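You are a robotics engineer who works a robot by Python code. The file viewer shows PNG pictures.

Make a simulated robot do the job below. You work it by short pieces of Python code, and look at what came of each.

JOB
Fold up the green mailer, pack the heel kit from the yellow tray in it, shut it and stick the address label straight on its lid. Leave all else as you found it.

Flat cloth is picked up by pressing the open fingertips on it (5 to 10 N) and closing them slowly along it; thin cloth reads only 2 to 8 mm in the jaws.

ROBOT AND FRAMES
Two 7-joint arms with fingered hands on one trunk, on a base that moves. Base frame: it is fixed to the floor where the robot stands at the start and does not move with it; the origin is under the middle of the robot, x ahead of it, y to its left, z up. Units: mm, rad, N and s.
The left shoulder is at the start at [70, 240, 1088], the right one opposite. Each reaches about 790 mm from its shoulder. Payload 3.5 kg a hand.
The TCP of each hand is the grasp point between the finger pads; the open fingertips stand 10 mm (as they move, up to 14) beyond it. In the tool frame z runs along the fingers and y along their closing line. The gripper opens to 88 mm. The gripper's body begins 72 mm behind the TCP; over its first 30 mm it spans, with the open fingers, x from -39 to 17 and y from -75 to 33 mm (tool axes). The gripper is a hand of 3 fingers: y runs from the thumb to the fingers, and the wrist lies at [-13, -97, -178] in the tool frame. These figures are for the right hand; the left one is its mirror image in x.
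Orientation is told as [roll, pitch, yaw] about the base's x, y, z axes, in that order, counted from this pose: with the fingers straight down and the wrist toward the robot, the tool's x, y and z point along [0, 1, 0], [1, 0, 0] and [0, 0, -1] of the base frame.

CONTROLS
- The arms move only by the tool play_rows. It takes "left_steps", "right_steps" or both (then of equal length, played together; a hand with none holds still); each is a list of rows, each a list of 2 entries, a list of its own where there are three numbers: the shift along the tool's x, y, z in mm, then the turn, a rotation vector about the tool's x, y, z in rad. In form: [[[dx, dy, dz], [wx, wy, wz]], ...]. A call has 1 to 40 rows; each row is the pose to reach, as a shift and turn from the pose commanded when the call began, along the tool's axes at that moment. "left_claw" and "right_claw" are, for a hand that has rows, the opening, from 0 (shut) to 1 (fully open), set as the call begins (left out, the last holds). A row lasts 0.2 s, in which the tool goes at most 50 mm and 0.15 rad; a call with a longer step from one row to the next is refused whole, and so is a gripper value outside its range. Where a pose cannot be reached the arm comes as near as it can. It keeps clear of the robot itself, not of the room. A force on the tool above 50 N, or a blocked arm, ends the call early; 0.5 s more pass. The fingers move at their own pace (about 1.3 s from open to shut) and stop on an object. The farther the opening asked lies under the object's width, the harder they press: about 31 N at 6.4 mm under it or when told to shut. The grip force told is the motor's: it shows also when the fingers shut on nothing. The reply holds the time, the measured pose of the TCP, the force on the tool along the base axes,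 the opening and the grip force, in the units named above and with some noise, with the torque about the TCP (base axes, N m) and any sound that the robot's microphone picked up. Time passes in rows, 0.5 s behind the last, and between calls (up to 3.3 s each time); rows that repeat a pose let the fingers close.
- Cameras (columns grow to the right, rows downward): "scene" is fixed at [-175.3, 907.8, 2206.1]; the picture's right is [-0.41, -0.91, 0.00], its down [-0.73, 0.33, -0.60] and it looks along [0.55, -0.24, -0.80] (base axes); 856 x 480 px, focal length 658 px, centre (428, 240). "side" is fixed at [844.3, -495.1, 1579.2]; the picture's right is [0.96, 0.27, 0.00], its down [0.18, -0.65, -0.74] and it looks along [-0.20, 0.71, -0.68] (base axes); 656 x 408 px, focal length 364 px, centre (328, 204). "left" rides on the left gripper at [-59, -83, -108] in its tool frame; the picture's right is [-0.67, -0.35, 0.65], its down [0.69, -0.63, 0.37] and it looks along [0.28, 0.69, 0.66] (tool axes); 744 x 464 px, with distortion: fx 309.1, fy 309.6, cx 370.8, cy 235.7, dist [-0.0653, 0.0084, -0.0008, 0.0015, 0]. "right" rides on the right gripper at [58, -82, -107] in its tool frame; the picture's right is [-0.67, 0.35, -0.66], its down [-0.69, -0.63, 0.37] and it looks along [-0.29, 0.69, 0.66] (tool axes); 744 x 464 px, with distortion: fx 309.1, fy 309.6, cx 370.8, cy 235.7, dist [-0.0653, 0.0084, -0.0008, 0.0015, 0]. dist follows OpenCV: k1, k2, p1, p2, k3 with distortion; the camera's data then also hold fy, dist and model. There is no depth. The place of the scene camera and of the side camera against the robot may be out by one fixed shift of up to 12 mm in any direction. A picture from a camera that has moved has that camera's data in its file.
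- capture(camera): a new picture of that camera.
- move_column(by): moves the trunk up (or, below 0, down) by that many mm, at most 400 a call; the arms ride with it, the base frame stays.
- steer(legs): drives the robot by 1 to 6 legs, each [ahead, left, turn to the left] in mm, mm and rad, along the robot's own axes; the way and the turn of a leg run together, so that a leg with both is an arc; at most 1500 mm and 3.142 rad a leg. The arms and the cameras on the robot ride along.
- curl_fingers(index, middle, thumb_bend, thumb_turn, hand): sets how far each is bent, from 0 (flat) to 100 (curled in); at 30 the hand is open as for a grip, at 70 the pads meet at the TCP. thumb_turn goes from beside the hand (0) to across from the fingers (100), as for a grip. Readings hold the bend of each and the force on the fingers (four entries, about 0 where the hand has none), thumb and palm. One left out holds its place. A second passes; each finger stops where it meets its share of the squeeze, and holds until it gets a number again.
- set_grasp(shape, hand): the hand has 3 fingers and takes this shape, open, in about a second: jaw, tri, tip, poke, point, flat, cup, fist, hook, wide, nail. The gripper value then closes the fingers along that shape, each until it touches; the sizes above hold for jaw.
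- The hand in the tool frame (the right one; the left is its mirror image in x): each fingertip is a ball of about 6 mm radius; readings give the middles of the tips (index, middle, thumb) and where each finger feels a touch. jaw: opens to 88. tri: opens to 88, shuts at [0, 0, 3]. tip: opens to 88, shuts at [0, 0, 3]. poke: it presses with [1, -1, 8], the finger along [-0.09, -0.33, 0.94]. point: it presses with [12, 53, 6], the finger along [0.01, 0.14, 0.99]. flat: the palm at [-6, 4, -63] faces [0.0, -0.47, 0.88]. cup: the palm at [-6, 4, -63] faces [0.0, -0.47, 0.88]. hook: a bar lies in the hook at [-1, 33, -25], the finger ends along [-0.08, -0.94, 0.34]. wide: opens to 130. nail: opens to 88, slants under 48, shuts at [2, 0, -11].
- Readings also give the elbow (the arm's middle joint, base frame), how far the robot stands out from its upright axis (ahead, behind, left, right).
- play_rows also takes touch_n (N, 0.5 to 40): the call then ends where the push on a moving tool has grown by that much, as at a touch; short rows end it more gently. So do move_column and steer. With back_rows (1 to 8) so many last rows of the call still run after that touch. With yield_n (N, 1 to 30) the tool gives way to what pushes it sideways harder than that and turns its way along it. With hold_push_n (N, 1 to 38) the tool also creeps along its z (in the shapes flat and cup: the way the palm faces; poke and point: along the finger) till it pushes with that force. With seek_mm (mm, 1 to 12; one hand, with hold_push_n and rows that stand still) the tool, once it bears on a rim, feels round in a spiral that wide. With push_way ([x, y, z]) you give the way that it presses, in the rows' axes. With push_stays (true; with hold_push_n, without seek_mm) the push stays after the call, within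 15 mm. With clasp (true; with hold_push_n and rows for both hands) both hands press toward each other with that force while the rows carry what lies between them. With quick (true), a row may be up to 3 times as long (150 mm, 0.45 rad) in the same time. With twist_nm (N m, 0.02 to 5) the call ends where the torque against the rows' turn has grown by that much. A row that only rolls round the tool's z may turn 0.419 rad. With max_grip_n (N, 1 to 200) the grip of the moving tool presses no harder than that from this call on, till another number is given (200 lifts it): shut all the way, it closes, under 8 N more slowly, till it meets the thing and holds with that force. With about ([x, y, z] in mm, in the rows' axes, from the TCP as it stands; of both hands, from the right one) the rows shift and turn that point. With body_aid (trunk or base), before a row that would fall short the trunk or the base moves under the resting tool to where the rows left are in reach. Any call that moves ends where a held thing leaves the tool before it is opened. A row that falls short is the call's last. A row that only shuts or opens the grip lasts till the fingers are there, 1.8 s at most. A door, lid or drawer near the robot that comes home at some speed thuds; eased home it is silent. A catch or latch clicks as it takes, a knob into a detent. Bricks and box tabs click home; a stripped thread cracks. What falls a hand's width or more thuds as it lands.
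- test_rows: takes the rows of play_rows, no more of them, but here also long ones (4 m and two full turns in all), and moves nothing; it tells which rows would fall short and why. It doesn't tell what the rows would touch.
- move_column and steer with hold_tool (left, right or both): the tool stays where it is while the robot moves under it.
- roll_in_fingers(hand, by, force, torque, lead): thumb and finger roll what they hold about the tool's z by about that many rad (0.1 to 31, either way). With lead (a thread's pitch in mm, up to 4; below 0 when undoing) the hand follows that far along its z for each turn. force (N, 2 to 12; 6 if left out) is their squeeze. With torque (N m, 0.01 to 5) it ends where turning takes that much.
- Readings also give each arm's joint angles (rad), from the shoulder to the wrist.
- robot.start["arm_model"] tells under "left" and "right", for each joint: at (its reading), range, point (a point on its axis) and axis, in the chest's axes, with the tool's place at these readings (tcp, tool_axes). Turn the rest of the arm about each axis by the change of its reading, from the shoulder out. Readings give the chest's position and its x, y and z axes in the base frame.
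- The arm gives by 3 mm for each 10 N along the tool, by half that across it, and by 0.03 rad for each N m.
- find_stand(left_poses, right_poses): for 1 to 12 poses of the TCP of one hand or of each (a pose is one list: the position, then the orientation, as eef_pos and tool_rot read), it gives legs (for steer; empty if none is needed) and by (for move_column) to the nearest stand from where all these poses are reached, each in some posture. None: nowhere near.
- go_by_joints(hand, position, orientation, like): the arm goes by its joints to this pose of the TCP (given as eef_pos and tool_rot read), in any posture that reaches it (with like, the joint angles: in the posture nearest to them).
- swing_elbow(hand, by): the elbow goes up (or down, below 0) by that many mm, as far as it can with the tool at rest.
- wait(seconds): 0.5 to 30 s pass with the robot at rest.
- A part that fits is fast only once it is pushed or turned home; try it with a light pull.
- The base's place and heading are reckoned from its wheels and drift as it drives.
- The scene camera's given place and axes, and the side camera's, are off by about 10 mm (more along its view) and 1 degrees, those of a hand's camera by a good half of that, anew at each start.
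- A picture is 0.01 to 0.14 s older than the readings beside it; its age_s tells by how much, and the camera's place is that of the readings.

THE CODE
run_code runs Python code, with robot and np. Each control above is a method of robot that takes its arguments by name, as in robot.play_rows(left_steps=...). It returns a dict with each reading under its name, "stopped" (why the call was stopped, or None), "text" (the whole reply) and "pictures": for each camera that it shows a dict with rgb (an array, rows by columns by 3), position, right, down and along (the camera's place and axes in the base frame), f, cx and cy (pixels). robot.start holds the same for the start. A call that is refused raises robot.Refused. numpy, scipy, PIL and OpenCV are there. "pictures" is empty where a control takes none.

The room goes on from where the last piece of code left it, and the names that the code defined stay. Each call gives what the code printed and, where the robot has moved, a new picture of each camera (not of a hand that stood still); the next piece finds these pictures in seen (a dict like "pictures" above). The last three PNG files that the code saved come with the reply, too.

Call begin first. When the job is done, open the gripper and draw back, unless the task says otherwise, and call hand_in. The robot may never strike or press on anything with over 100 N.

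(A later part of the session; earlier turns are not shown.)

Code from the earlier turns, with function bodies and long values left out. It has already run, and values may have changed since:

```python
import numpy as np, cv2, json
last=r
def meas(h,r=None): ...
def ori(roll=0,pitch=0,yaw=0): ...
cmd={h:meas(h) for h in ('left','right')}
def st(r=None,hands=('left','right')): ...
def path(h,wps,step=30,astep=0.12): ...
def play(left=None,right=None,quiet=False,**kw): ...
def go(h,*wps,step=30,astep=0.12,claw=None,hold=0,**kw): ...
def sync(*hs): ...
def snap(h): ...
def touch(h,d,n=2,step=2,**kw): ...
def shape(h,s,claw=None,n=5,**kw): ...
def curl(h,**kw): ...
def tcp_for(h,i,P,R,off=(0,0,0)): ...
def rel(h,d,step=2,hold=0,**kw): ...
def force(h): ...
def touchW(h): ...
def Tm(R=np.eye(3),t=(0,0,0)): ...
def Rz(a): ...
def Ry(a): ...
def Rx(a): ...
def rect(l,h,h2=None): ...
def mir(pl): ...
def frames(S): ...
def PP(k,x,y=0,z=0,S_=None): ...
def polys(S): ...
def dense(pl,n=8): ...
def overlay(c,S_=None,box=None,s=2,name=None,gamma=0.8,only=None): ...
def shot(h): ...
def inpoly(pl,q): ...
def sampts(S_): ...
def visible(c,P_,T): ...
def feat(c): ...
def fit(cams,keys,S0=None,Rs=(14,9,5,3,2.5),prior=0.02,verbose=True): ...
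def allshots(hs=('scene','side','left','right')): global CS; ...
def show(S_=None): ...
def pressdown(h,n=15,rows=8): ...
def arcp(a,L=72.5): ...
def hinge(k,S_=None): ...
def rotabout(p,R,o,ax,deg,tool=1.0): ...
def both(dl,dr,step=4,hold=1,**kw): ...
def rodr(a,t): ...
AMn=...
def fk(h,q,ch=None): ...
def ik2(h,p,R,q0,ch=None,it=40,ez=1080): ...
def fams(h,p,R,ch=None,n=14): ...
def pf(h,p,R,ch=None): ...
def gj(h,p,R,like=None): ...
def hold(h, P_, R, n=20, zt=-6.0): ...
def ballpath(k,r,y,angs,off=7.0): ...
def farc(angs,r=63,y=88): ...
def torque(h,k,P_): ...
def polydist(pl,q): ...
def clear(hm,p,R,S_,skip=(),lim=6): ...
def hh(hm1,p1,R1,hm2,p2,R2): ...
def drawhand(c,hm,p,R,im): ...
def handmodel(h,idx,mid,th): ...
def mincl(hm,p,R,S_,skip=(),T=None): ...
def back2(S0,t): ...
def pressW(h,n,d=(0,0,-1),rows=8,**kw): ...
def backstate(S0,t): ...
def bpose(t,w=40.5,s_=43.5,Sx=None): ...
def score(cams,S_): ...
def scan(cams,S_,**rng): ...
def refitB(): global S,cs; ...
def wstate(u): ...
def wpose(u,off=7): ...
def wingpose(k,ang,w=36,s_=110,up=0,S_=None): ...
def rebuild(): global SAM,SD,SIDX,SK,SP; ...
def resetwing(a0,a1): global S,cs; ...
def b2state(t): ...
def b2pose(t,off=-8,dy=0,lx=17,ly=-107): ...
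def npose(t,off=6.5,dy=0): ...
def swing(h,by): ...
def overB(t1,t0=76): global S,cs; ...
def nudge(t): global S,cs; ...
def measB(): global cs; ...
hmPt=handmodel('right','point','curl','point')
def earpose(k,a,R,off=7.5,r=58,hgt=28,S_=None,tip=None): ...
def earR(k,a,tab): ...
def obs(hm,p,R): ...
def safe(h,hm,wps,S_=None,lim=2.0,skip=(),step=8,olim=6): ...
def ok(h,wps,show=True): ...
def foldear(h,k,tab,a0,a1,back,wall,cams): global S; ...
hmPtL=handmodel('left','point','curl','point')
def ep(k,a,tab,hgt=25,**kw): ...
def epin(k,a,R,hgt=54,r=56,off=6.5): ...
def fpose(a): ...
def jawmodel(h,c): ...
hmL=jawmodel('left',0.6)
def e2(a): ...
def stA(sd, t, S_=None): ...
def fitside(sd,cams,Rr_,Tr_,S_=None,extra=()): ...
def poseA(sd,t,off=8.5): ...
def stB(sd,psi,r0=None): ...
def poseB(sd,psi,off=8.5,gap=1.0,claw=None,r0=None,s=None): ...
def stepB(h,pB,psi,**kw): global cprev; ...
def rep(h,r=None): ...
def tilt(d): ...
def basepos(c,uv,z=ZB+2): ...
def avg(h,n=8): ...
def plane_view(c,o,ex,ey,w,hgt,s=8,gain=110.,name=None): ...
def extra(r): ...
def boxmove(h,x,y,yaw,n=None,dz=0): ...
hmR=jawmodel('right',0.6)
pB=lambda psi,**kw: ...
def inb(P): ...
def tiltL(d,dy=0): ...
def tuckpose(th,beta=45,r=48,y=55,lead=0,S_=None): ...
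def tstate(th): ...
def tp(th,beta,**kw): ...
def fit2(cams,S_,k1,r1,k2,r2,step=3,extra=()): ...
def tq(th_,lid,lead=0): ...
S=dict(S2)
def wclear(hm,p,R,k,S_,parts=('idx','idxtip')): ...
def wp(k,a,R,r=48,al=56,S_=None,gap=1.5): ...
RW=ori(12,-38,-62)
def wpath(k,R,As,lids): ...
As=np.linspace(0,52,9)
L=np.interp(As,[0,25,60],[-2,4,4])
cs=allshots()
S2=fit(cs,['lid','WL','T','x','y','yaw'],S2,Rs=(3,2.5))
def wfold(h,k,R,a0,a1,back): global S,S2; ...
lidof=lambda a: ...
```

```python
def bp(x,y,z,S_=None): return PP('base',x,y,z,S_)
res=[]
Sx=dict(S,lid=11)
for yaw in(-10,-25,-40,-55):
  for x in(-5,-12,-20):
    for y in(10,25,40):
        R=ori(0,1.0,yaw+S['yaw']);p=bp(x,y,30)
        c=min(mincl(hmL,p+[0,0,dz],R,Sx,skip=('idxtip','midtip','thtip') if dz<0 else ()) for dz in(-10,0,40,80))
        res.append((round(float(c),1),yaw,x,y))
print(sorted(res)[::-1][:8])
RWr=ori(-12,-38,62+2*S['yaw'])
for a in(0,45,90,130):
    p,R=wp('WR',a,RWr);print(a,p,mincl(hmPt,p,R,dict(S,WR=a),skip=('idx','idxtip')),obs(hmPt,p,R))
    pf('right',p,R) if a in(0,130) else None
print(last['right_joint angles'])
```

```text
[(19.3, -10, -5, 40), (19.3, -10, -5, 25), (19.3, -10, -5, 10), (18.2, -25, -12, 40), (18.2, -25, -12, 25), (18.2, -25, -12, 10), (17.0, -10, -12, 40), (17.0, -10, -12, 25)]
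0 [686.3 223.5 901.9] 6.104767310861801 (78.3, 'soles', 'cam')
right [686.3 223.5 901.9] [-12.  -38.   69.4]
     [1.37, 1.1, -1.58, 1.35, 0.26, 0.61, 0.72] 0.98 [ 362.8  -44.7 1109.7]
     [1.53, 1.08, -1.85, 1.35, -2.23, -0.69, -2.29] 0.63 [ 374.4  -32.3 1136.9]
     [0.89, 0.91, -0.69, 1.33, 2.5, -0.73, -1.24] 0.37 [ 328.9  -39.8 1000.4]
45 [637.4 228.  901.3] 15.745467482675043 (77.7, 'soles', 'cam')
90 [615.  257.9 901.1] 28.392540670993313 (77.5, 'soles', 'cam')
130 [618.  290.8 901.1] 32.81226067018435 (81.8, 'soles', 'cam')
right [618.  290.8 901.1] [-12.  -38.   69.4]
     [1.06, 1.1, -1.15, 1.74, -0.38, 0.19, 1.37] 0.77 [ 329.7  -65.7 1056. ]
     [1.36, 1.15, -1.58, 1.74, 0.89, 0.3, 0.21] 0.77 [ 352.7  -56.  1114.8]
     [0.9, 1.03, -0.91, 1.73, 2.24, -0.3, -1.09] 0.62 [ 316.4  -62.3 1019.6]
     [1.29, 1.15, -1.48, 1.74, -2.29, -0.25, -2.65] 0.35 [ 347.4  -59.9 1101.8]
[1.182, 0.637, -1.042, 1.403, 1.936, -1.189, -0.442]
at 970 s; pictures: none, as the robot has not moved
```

```python
sync()
pl,Rl=cmd['left']
RH=ori(0,1.0,-20+S['yaw'])
wps=[(pl+[-20,50,30],Rl),(np.array([530,640,980.]),RH)]
safe('left',hmPtL,wps,lim=4);go('left',*wps);shape('left','jaw',.6,n=3)
pr,Rr=cmd['right']
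wps=[(pr+[0,0,25],Rr),(pr+[-18,0,100],Rr),(np.array([555,250,930.]),ori(-5,-20,80)),(np.array([600,170,930.]),RWr)]
safe('right',hmR,wps[:1],lim=-3);safe('right',hmR,wps,lim=5,skip=('idxtip','midtip','thtip'))
go('right',wps[0],step=10);go('right',*wps[1:],step=25);print(last['right_joint angles'])
shape('right','point')
ph=bp(-8,25,24)
wps=[(np.array([535,470,960.]),RH),(bp(-14,25,105),RH),(ph,RH)]
safe('left',hmL,wps,lim=8);go('left',*wps,step=25,hold=1)
touch('left',[0,0,-22],3,step=1.5)
play(left=[cmd['left']]*7,hold_push_n=18,push_stays=True)
cs=allshots();S=fit(cs,['lid','WL','T','x','y','yaw'],S,Rs=(5,3,2.5));show(S)
```

```text
min clearance 21.0 (127.2, 'tray', 'wrist')
t=973.2 stopped=None robotB [ 57.5 393.2  -0.1] out [589.0, 263.0, 526.0, 409.0] trunk [-204.0, 251.0]
  left p [531.5 638.2 978.2] rpy [  0.2   1.  -16.4] F [-0.9  0.4  0.7] open 80.6 gf 0.1 ff [0.1, 0.0, 0.0, 0.0, 0.0, 0.0] elb [ 265.9  836.9 1315.7]
  >> left joints allow a turn about the tool's z of: [0.0, -1.92]
min clearance 6.8 (133.0, 'soles', 'cam')
min clearance 9.9 (73.4, 'soles', 'thtip')
t=977.1 stopped=None robotB [ 57.5 393.2  -0.1] out [589.0, 263.0, 526.0, 413.0] trunk [-204.0, 251.0]
  right p [578.5 365.5 830. ] rpy [-0.1 -0.2 89.7] F [ 0.2 -0.8  0.2] open 54.9 gf 0.0 ff [0.1, 0.0, 0.1, 0.1, 0.1, 0.1] elb [ 401.7   47.9 1023.6]
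  >> right joints allow a turn about the tool's z of: [2.269, -1.396]
t=980.1 stopped=None robotB [ 57.5 393.2  -0.1] out [572.0, 263.0, 525.0, 561.0] trunk [-204.0, 251.0]
  right p [601.8 165.7 923. ] rpy [-12.  -37.6  69.4] F [0.8 0.2 0. ] open 55.2 gf 0.0 ff [0.1, 0.1, 0.0, 0.0, 0.0, 0.1] elb [240.8 -93.5 987.6]
  >> right joints allow a turn about the tool's z of: [0.524, -3.665]
[0.515, 1.058, -0.307, 1.714, 2.342, -0.824, -1.018]
min clearance 2.8 (219.9, 'tray', 'thtip')
Traceback (most recent call last):
  File "code137", line 13, in <module>
    safe('left',hmL,wps,lim=8);go('left',*wps,step=25,hold=1)
    ~~~~^^^^^^^^^^^^^^^^^^^^^^
  File "code73", line 10, in safe
    m=min(mincl(hm,p,R,S_ or S,skip=skip) for p,R in ps);o=min(obs(hm,p,R) for p,R in ps);print('min clearance',round(m,1),o);assert m>lim and o[0]>olim
                                                                                                                                     ^^^^^^^^^^^^^^^^^^^
AssertionError
at 982 s; pictures: scene, right, left, side
```

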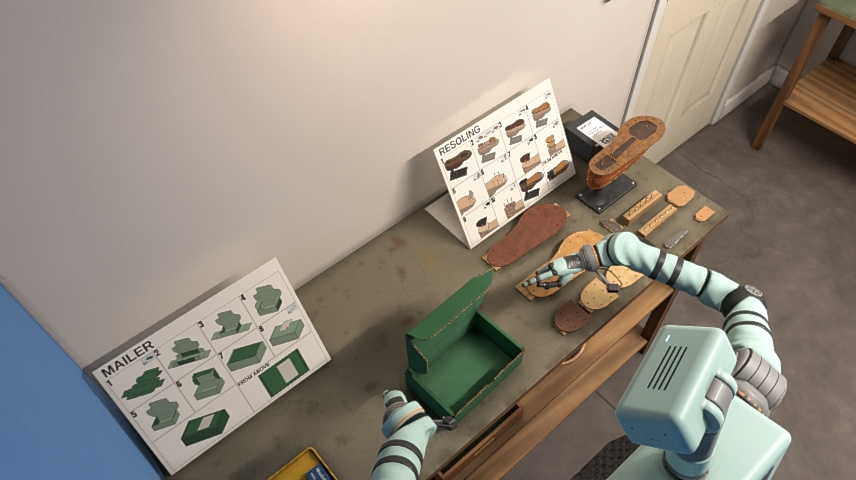

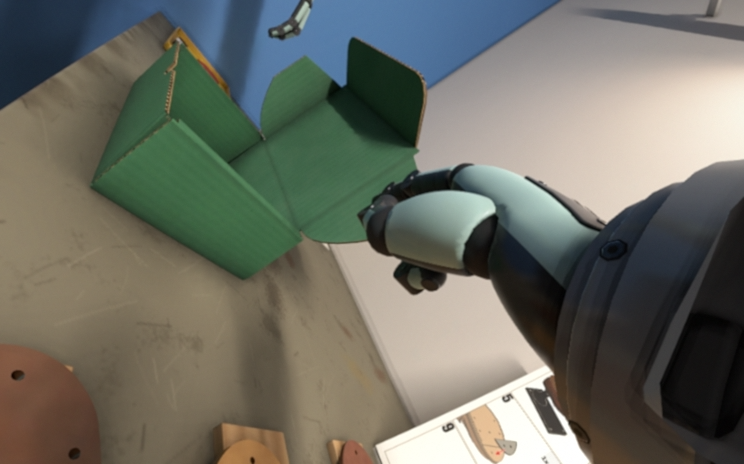

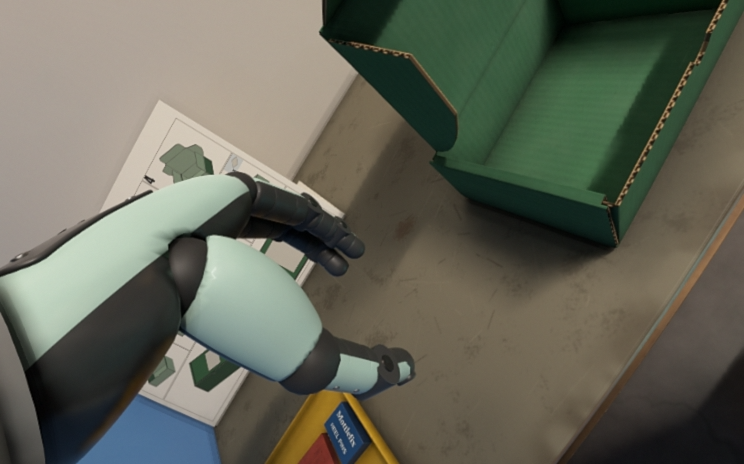

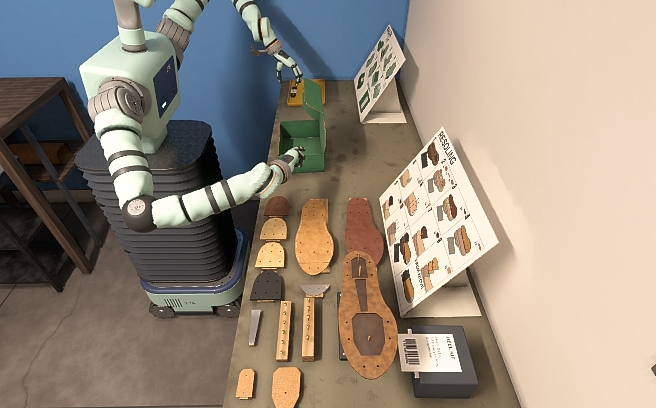

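```python
print(last['left_joint angles'],AMn['left']['lo'],AMn['left']['hi']);st()
pf('left',ph,RH)
sync()
wps=[(np.array([515,620,950.]),RH),(np.array([515,470,940.]),RH),(bp(-14,25,105),RH),(ph,RH)]
safe('left',hmL,wps,lim=8)
```

```text
[2.548, 1.407, -2.56, 2.213, 1.374, -0.6, 1.262] [-1.2 -0.4 -2.6  0.  -2.9 -2.9 -3. ] [3.  2.6 2.6 2.5 2.9 2.9 3. ]
t=981.7 stopped=None robotB [ 57.5 393.2  -0.1] out [560.0, 263.0, 525.0, 560.0] trunk [-204.0, 251.0]
  left p [531.7 638.7 978.4] rpy [  0.2   1.  -16.4] F [-0.7  1.  -0.1] open 52.6 gf 0.1 ff [0.0, 0.0, 0.0, 0.0, 0.1, 0.0] elb [ 264.3  839.2 1316.4]
  right p [602.  165.9 922.5] rpy [-11.9 -37.5  69.4] F [-0.7 -0.2 -0.2] open 0.0 gf 0.1 ff [0.0, 0.1, 0.1, 0.1, 0.0, 0.0] elb [240.8 -93.5 987.6]
left [573.5 439.7 826.2] [ -0.    1.  -16.3]
     [1.38, 0.77, -1.42, 1.85, 1.08, -1.33, 1.69] 0.66 [ 409.4  746.4 1073.7]
     [1.76, 0.74, -1.88, 1.85, -2.64, 1.02, -1.77] 0.22 [ 428.1  710.  1164.8]
min clearance 14.3 (212.9, 'tray', 'thtip')
at 982 s; pictures: scene, side
```

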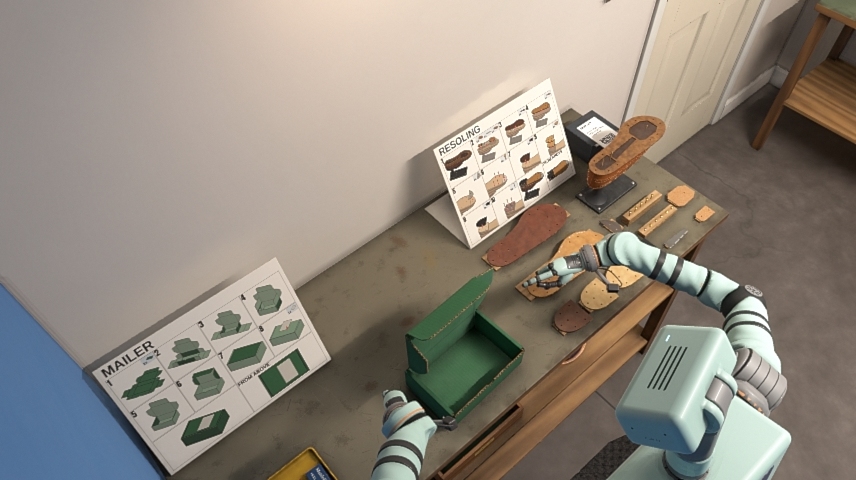

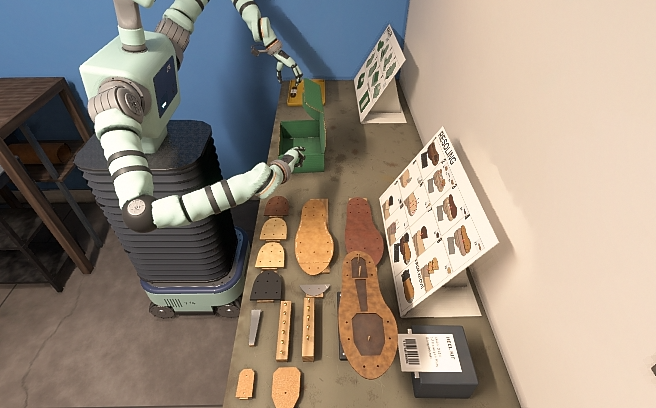

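```python
swing('left',-170);print(last['left_joint angles']);sync()
safe('left',hmL,wps,lim=8)
go('left',*wps[:3],step=25,hold=2);sync('left');print(clear(hmL,*meas('left'),S,lim=20))
go('left',wps[3],step=15,hold=1)
touch('left',[0,0,-22],3,step=1.5)
play(left=[cmd['left']]*7,hold_push_n=18,push_stays=True)
cs=allshots();S=fit(cs,['lid','WL','T','x','y','yaw'],S,Rs=(5,3,2.5));show(S)
```

```text
elbow [ 264.7  901.7 1151.4]
[1.103, 1.496, -0.796, 2.22, 1.604, -1.34, 1.185]
min clearance 14.3 (213.0, 'tray', 'thtip')
t=987.4 stopped=None robotB [ 57.5 393.2  -0.1] out [572.0, 263.0, 426.0, 561.0] trunk [-204.0, 251.0]
  left p [567.7 441.5 907.9] rpy [  0.2   1.  -16.4] F [0.7 0.4 0.9] open 52.5 gf 0.0 ff [0.1, 0.0, 0.0, 0.1, 0.0, 0.1] elb [ 404.2  756.8 1071.1]
  >> left joints allow a turn about the tool's z of: [2.443, -1.571]
{}
t=989.1 stopped=None robotB [ 57.5 393.2  -0.1] out [579.0, 263.0, 415.0, 562.0] trunk [-204.0, 251.0]
  left p [574.2 439.3 825.6] rpy [ -0.2   1.  -16.2] F [-0.  -0.1 -0.1] open 52.5 gf 0.1 ff [0.0, 0.1, 0.1, 0.0, 0.0, 0.0] elb [ 387.2  750.4 1018.9]
  >> left joints allow a turn about the tool's z of: [5.061, -1.047]
t=991.9 stopped=stopped in row 12 (left hand): the force on the tool changed by as much as was asked; the commanded pose now lies on the row's line, as far along as the tool got robotB [ 57.6 393.2  -0.1] out [579.0, 263.0, 414.0, 561.0] trunk [-205.0, 250.0]
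  left p [573.5 438.9 813. ] rpy [ -0.2   1.1 -16. ] F [ 0.2 -0.4  1.6] open 53.0 gf 0.1 ff [0.2, 0.8, 0.0, 0.1, 0.0, 0.0] elb [ 387.8  748.6 1010.4]
  >> left joints allow a turn about the tool's z of: [2.967, -1.047]
  >> stopped in row 12 (left hand): the force on the tool changed by as much as was asked; the commanded pose now lies on the row's line, as far along as the tool got
t=993.6 stopped=None robotB [ 57.5 393.2  -0.1] out [578.0, 263.0, 415.0, 561.0] trunk [-205.0, 250.0]
  left p [575.1 438.7 813.2] rpy [ -0.2  -0.2 -16.1] F [ 0.2  1.2 16.7] open 53.6 gf 0.0 ff [7.8, 9.1, 0.0, 0.1, 0.3, 0.0] elb [ 386.   749.6 1010. ]
  >> left joints allow a turn about the tool's z of: [2.793, -1.047]
fit {'lid': 4.0, 'WL': 95.7, 'T': 62.9, 'x': 584.6, 'y': 415.3, 'yaw': 3.7} med 0.48 n 1471 {'lid': 180, 'WL': 95, 'T': 186}
at 994 s; pictures: scene, left, side, a.png, b.png, c.png
```

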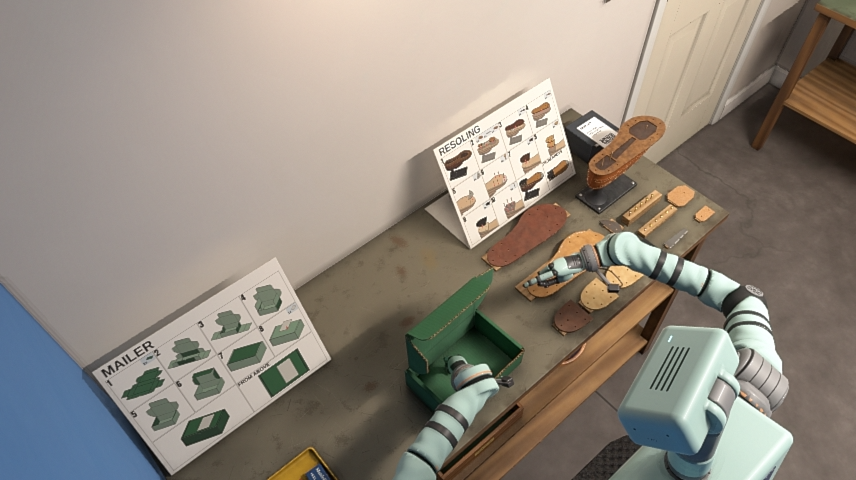

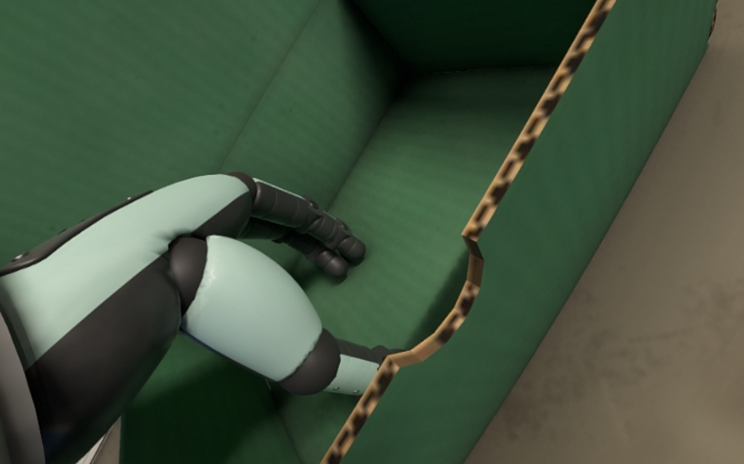

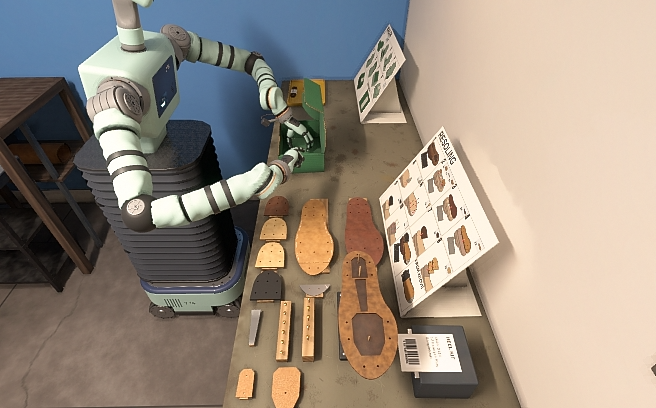

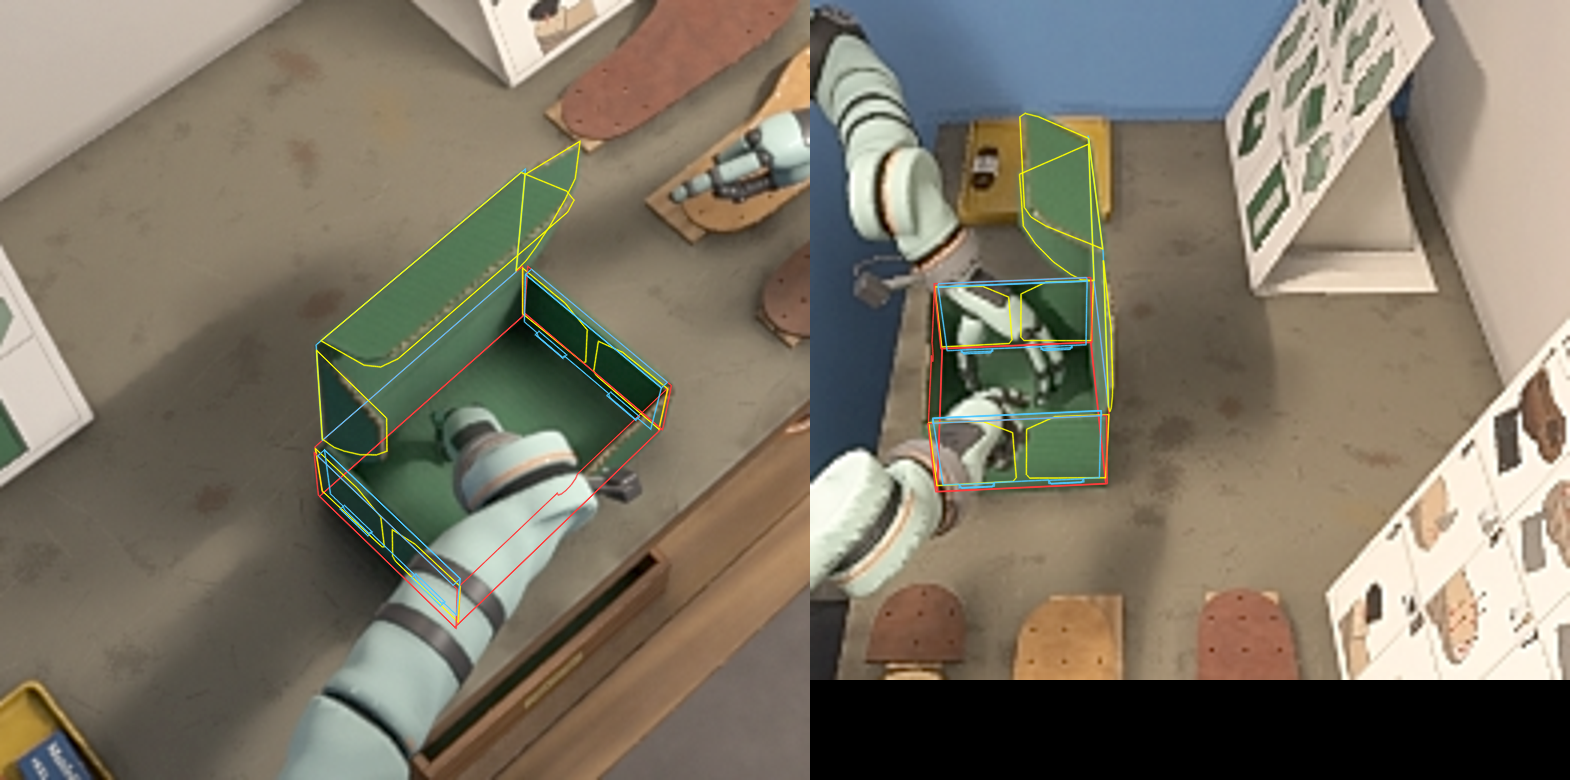

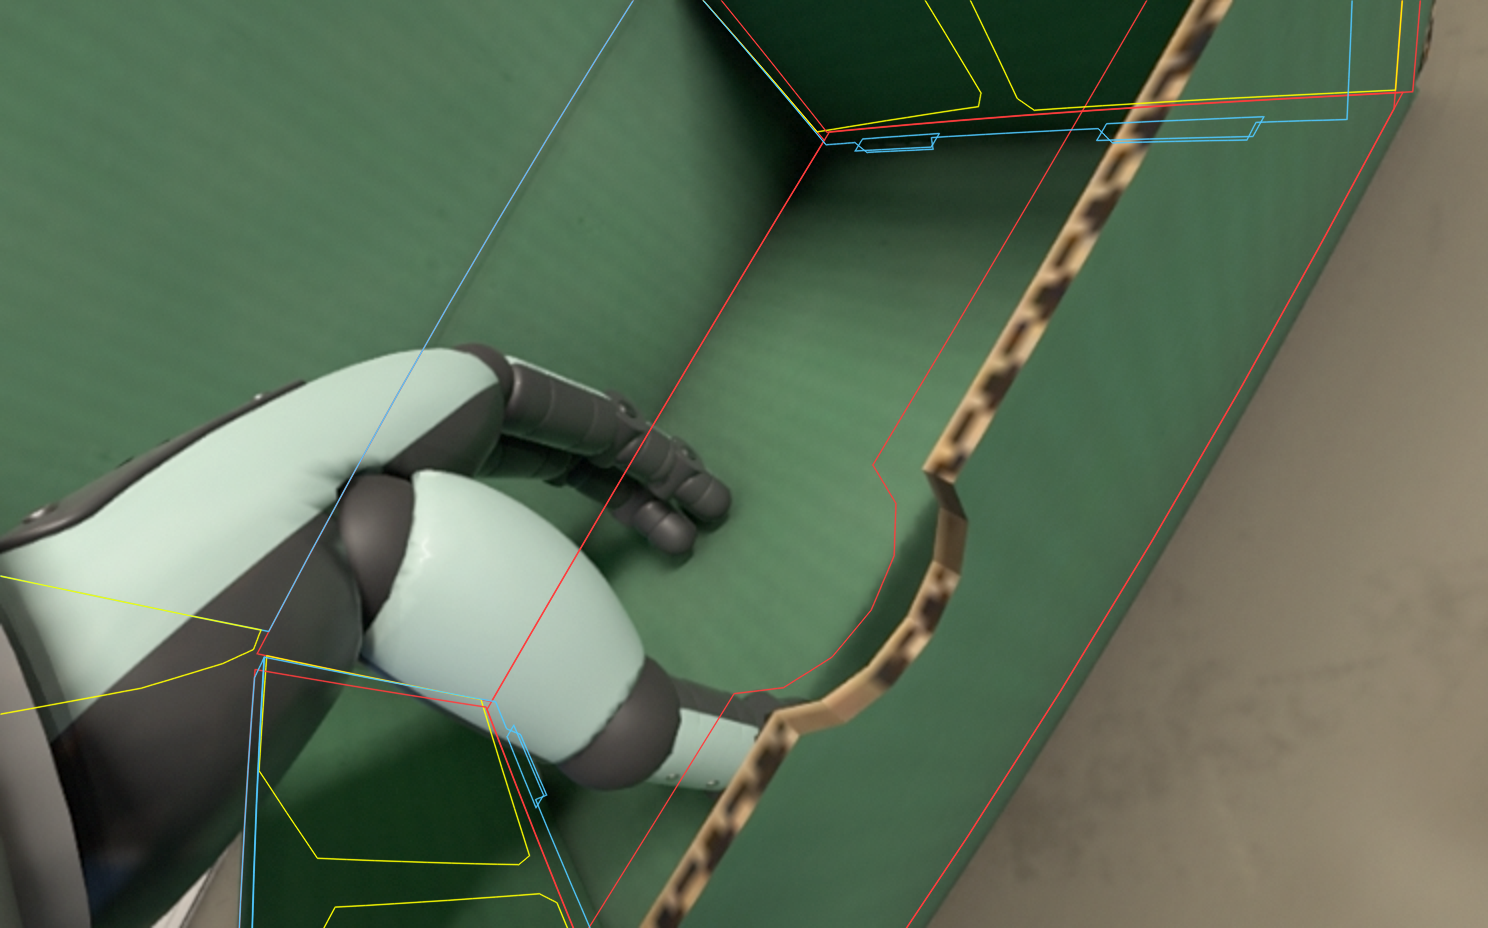

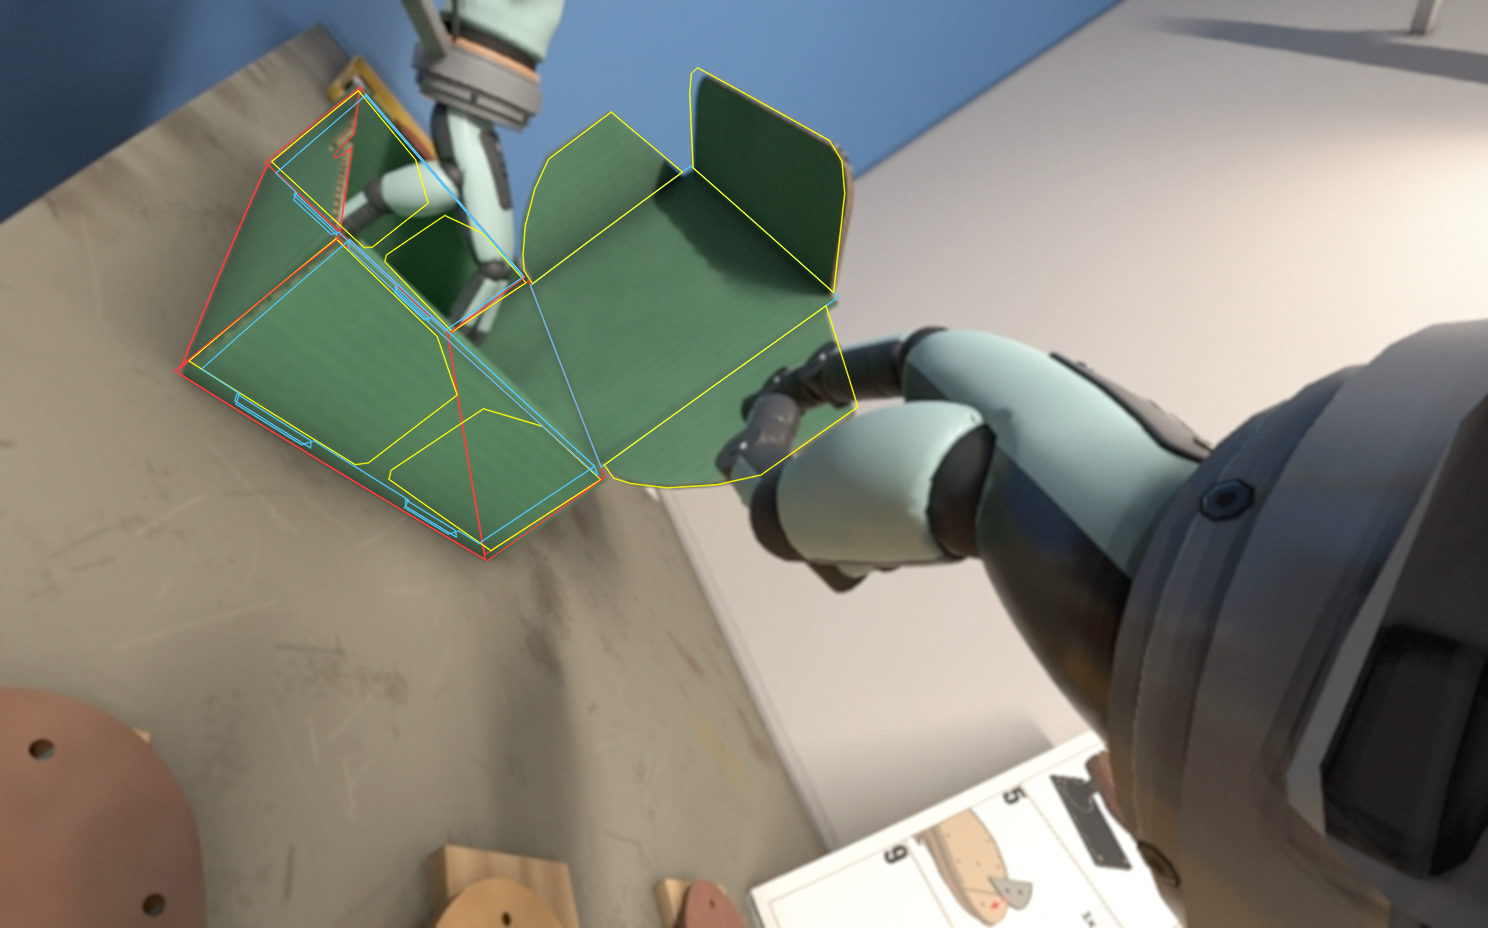

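```python
S=fit(cs,['F','B','x','y','yaw','lid','T','WL','WR'],S,Rs=(14,9,5,3,2.5))
p,R=cmd['left'];R2=ori(0,-1.0,-16.1)
go('left',(p+[0,0,2],R2),hold=1,quiet=True)
play(left=[cmd['left']]*8,hold_push_n=18,push_stays=True)
sync('right');p0,_=wp('WR',0,RWr)
wps=[(np.array([p0[0]+20,165,925.]),RWr),(p0+[16,0,0],RWr)]
safe('right',hmPt,wps,lim=5)
As=np.linspace(0,130,14);print(ok('right',wps+wpath('WR',RWr,As,lidof(As))))
go('right',*wps,step=20,hold=2);print(cmd['right'][0],last['right_joint angles'])
print(clear(hmL,*meas('left'),dict(S,lid=14),lim=25))
allshots();show(S)
```

```text
fit {'F': 89.3, 'B': 90.0, 'x': 585.5, 'y': 414.9, 'yaw': 3.8, 'lid': -0.5, 'T': 65.9, 'WL': 96.0, 'WR': 1.5} med 0.48 n 1454 {'F': 149, 'B': 121, 'lid': 182, 'T': 187, 'WL': 98, 'WR': 87}
t=996.0 stopped=None robotB [ 57.5 393.2  -0.1] out [578.0, 263.0, 415.0, 561.0] trunk [-205.0, 250.0]
  left p [573.9 438.9 812.6] rpy [ -0.1  -0.2 -16. ] F [ 0.1  0.1 15.5] open 51.5 gf 0.0 ff [0.0, 10.6, 0.0, 0.0, 5.7, 0.0] elb [ 383.3  747.3 1009.3]
  >> left joints allow a turn about the tool's z of: [2.967, -1.222]
min clearance 16.3 (73.9, 'cardR', 'mid')
True
t=999.6 stopped=None robotB [ 57.6 393.2  -0.1] out [661.0, 263.0, 416.0, 479.0] trunk [-205.0, 250.0]
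  right p [703.1 224.3 900.9] rpy [-12.  -38.3  69.2] F [0.3 0.  0.3] open 0.0 gf 0.0 ff [0.1, 0.0, 0.0, 0.1, 0.1, 0.0] elb [333.6 -12.3 975.4]
  >> right joints allow a turn about the tool's z of: [0.524, -3.316]
[703.3 223.1 901.5] [0.859, 0.764, -0.466, 1.244, 2.29, -0.901, -1.107]
{'midtip/base': 1.0, 'thtip/base': 1.6, 'idx/base': 10.2, 'th/base': 15.9, 'mid/base': 10.1, 'idxtip/base': 1.1, 'th/F': 21.2, 'thtip/F': 21.7, 'thm/F': 19.5, 'midtip/table': 2.7, 'thtip/table': 3.3, 'idx/table': 11.9, 'th/table': 17.6, 'mid/table': 11.8, 'idxtip/table': 2.8}
at 1000 s; pictures: scene, right, left, side, a.png, b.png, c.png
```

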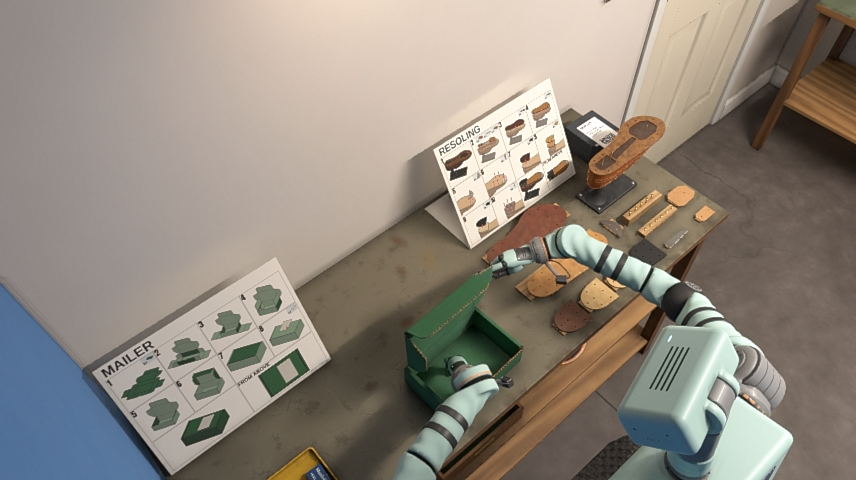

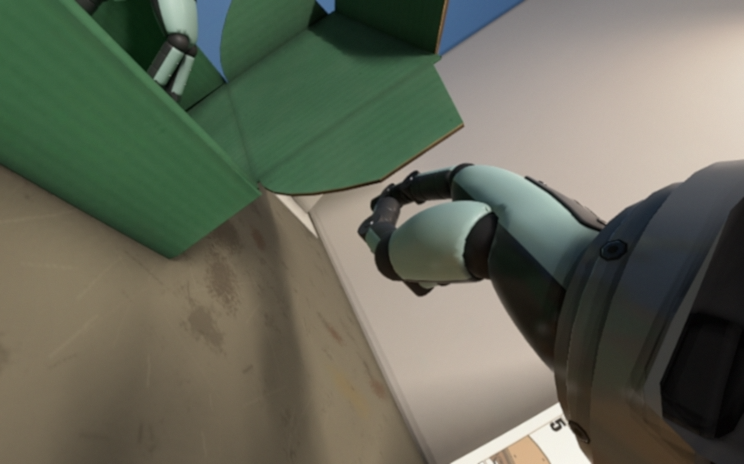

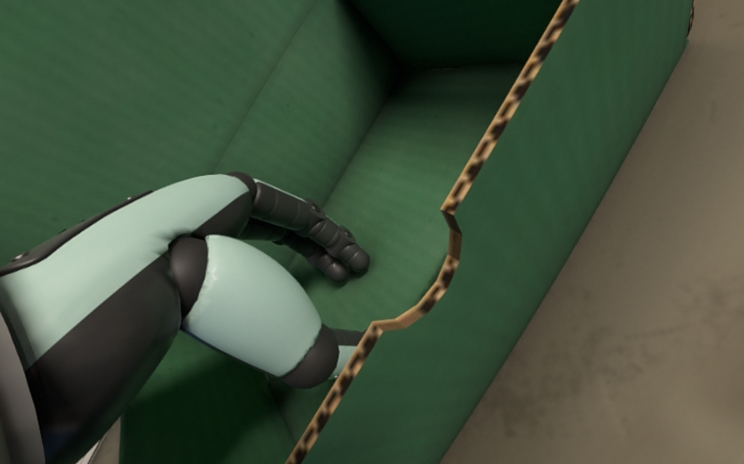

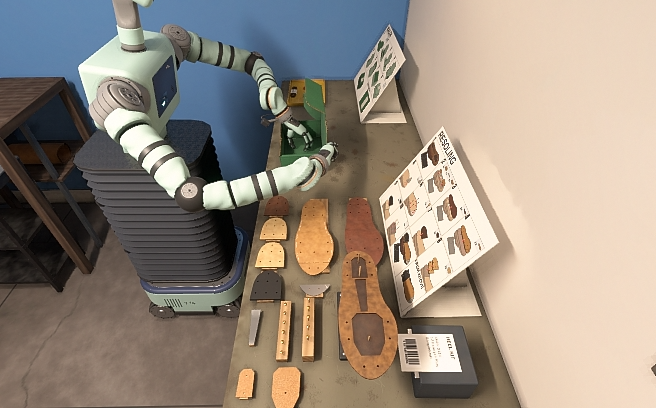

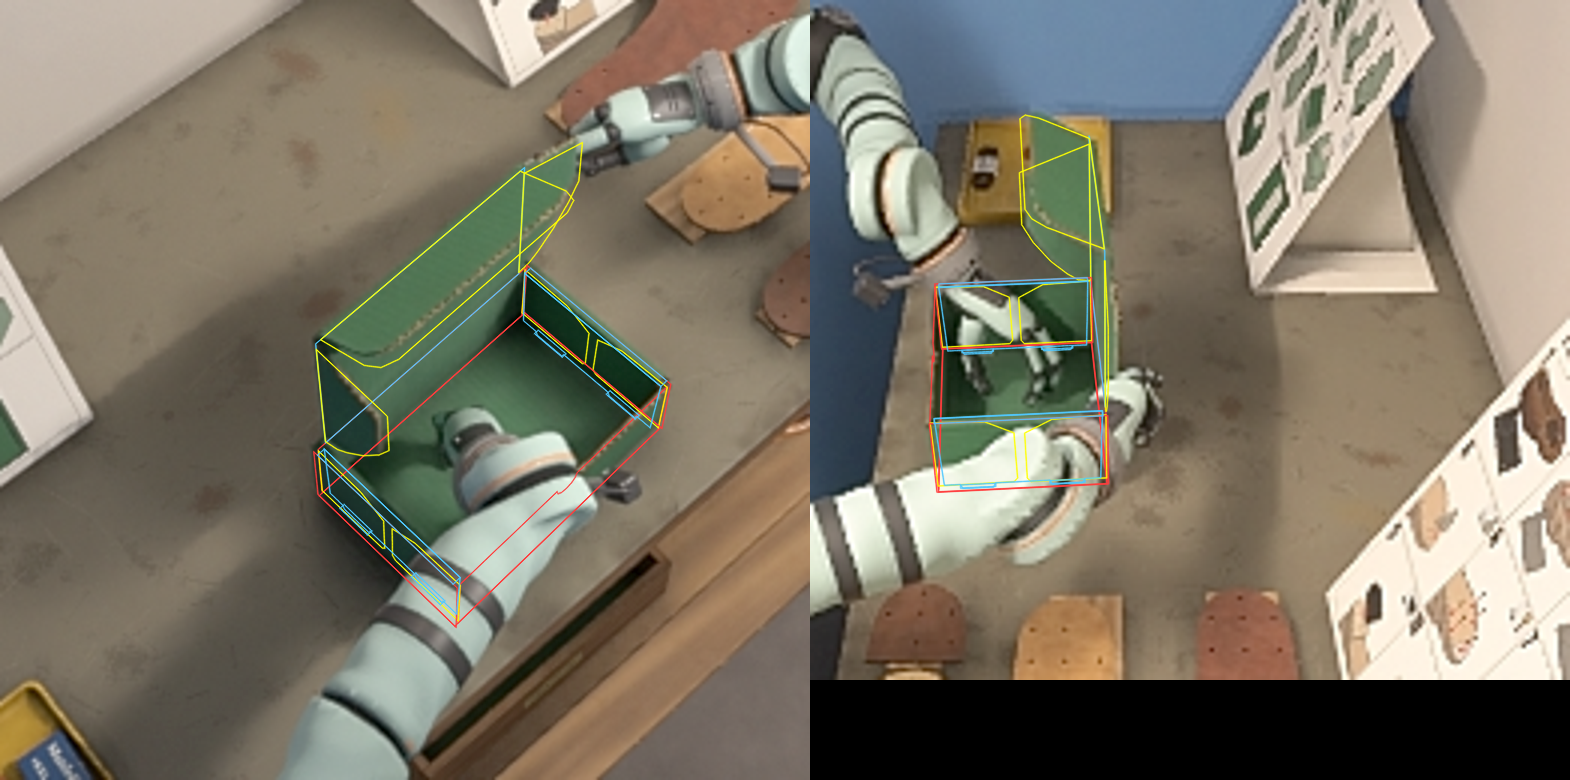

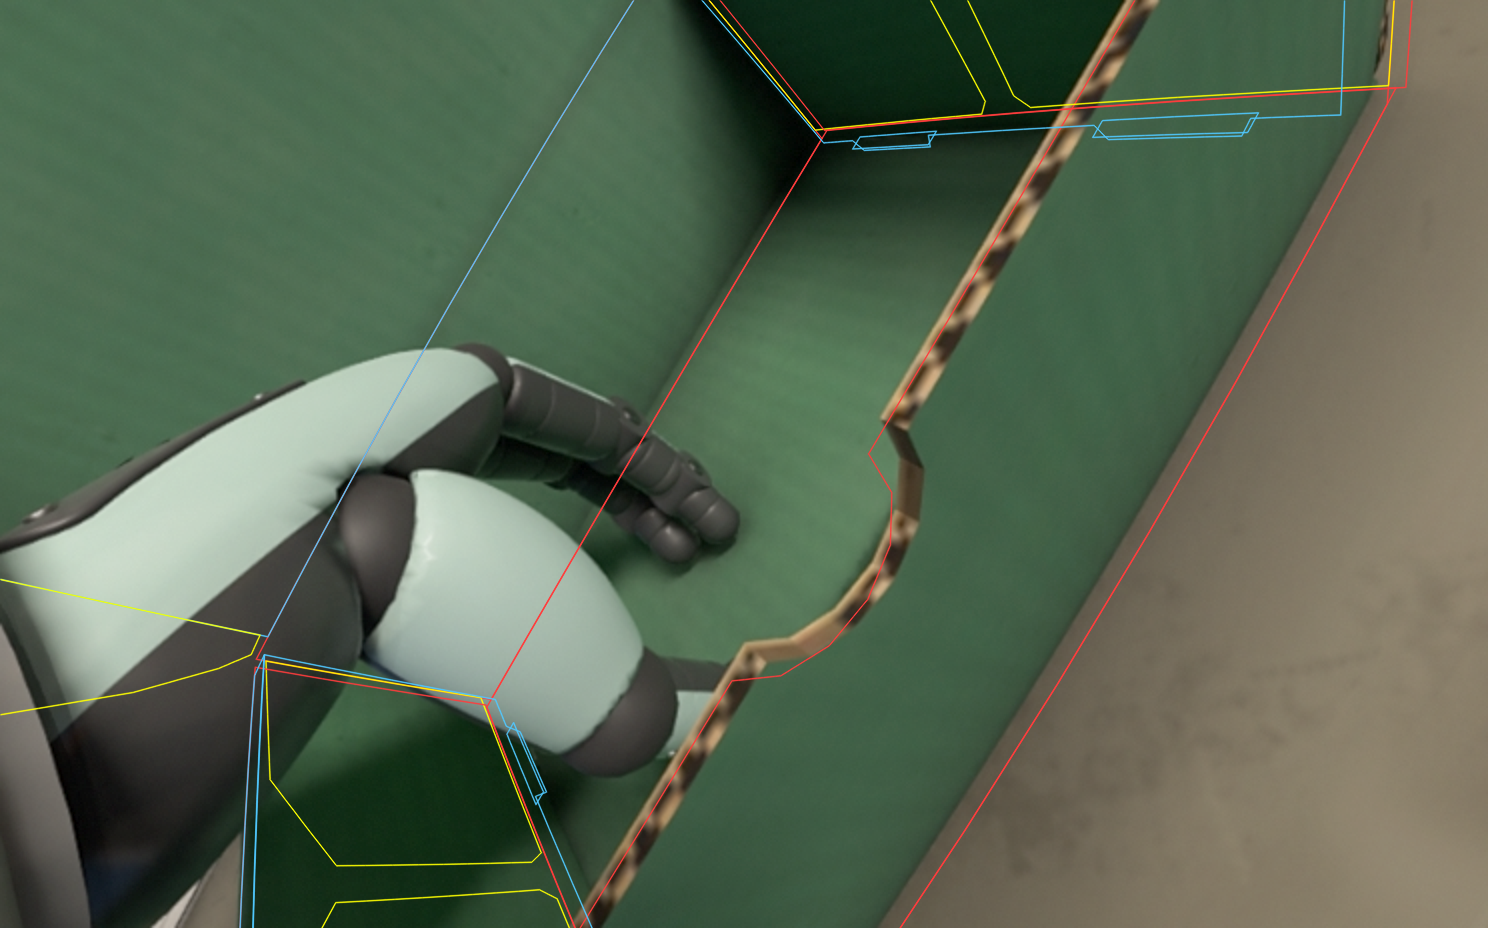

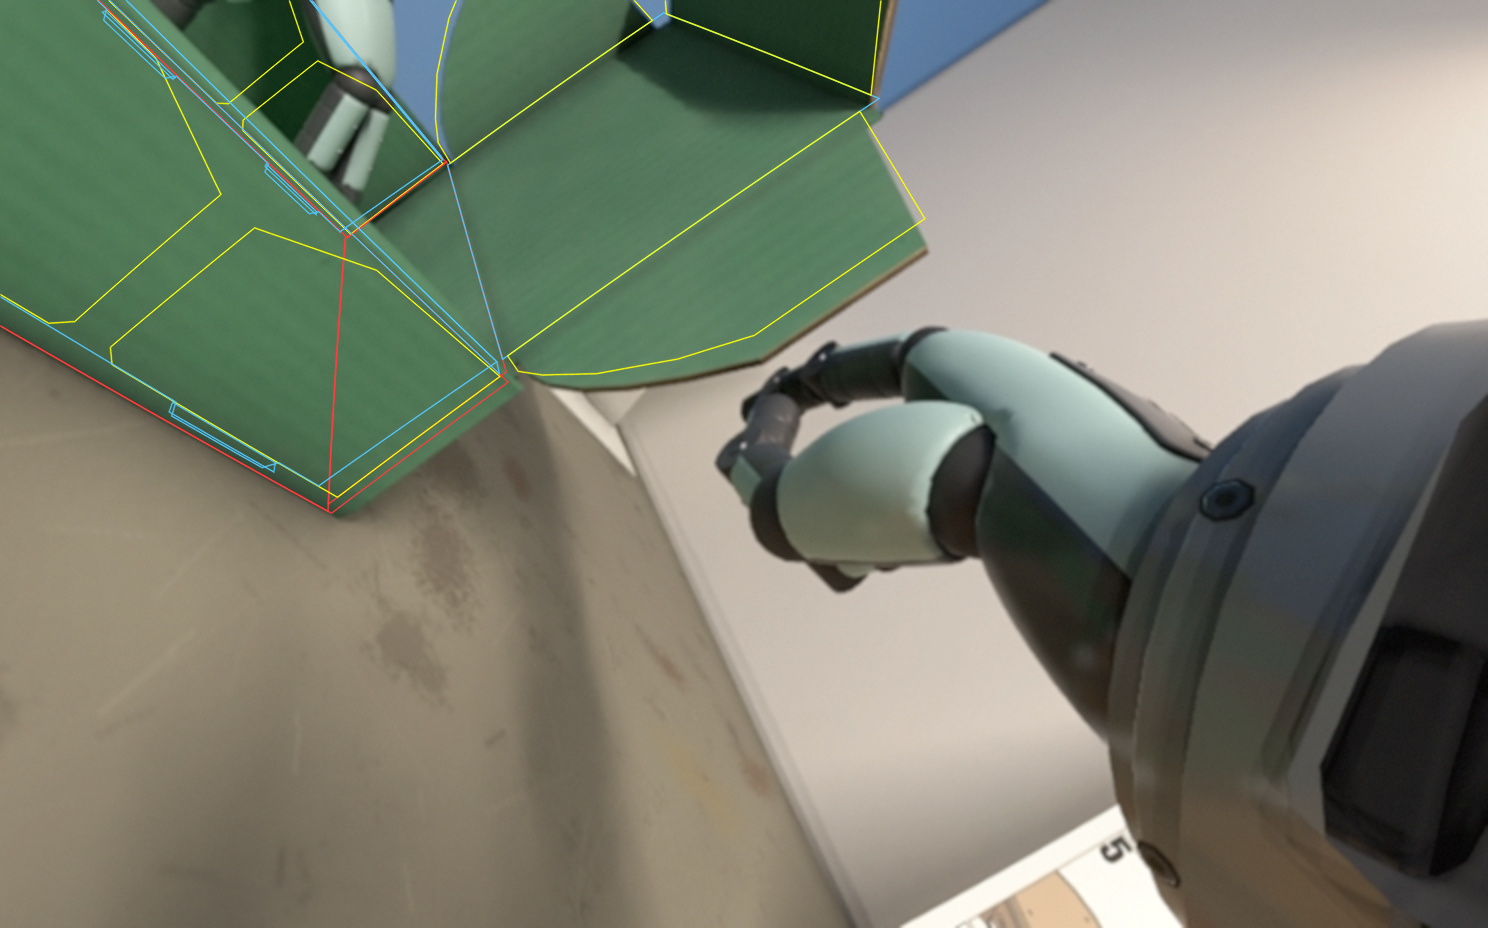

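```python
cs=list(CS.values());S=fit(cs,['x','y','yaw','lid','T','WL','WR'],S,Rs=(14,9,5,3,2.5));S=fit(cs,['F','B','x','y','yaw','lid','T','WL','WR'],S,Rs=(5,3,2.5))
S['B']=89.;S=fit(cs,['lid'],S,Rs=(5,3,2.5))
lidof=lambda a:np.interp(a,[0,25,50,90,130],[-2,5,6,2,2])
wfold('right','WR',RWr,-4,122,70);show(S);st()
```

```text
fit {'x': 589.0, 'y': 413.7, 'yaw': 3.7, 'lid': -0.7, 'T': 64.1, 'WL': 93.9, 'WR': -0.0} med 0.41 n 1318 {'lid': 191, 'T': 158, 'WL': 98, 'WR': 85}
fit {'F': 90.1, 'B': 89.8, 'x': 588.9, 'y': 413.6, 'yaw': 3.7, 'lid': -0.4, 'T': 63.9, 'WL': 93.7, 'WR': -0.0} med 0.4 n 1314 {'F': 112, 'B': 117, 'lid': 191, 'T': 159, 'WL': 98, 'WR': 85}
fit {'lid': 0.7} med 0.4 n 1316 {'lid': 191}
t=1006.5 stopped=None robotB [ 57.5 393.2  -0.1] out [577.0, 263.0, 416.0, 519.0] trunk [-205.0, 250.0]
  right p [619.9 283.9 901. ] rpy [-11.9 -38.5  69.2] F [-0.6 -1.5  0.5] open 80.6 gf 0.0 ff [2.3, 0.0, 0.0, 0.0, 0.0, 0.1] elb [296.6 -48.9 970.4]
  >> right joints allow a turn about the tool's z of: [0.175, -3.84]
[[630.8, 331.8, 933.2], None, None]
fit {'lid': 4.2, 'WR': 125.7} med 0.5 n 1298 {'lid': 171, 'WR': 89}
fit {'lid': 4.3, 'WR': 125.1, 'T': 64.3, 'x': 589.1, 'y': 414.0, 'yaw': 3.9} med 0.49 n 1264 {'lid': 152, 'WR': 88, 'T': 187}
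t=1009.6 stopped=None robotB [ 57.5 393.2  -0.1] out [584.0, 263.0, 416.0, 526.0] trunk [-205.0, 250.0]
  right p [627.  241.9 902.6] rpy [-12.  -38.3  69.2] F [-0.   0.6  0.1] open 0.0 gf 0.0 ff [0.1, 0.1, 0.0, 0.1, 0.0, 0.0] elb [283.8 -54.  968.8]
  >> right joints allow a turn about the tool's z of: [0.175, -3.665]
fit {'lid': 2.1, 'WR': 85.4} med 0.5 n 1328 {'lid': 162, 'WR': 104}
fit {'lid': 2.3, 'WR': 86.1, 'T': 64.9, 'x': 589.4, 'y': 413.4, 'yaw': 4.0} med 0.46 n 1342 {'lid': 163, 'WR': 103, 'T': 189}
t=1009.6 stopped=None robotB [ 57.5 393.2  -0.1] out [584.0, 263.0, 416.0, 526.0] trunk [-205.0, 250.0]
  left p [573.6 438.8 812.5] rpy [ -0.4  -0.6 -16. ] F [-1.  -0.1 17.5] open 44.2 gf 0.3 ff [10.2, 2.3, 0.0, 0.0, 5.0, 0.0] elb [ 383.1  748.8 1007.4]
  right p [627.  241.9 902.6] rpy [-12.  -38.3  69.2] F [-0.   0.6  0.1] open 0.0 gf 0.0 ff [0.1, 0.1, 0.0, 0.1, 0.0, 0.0] elb [283.8 -54.  968.8]
  >> right joints allow a turn about the tool's z of: [0.175, -3.665]
at 1010 s; pictures: scene, right, left, side, a.png, b.png, c.png
```

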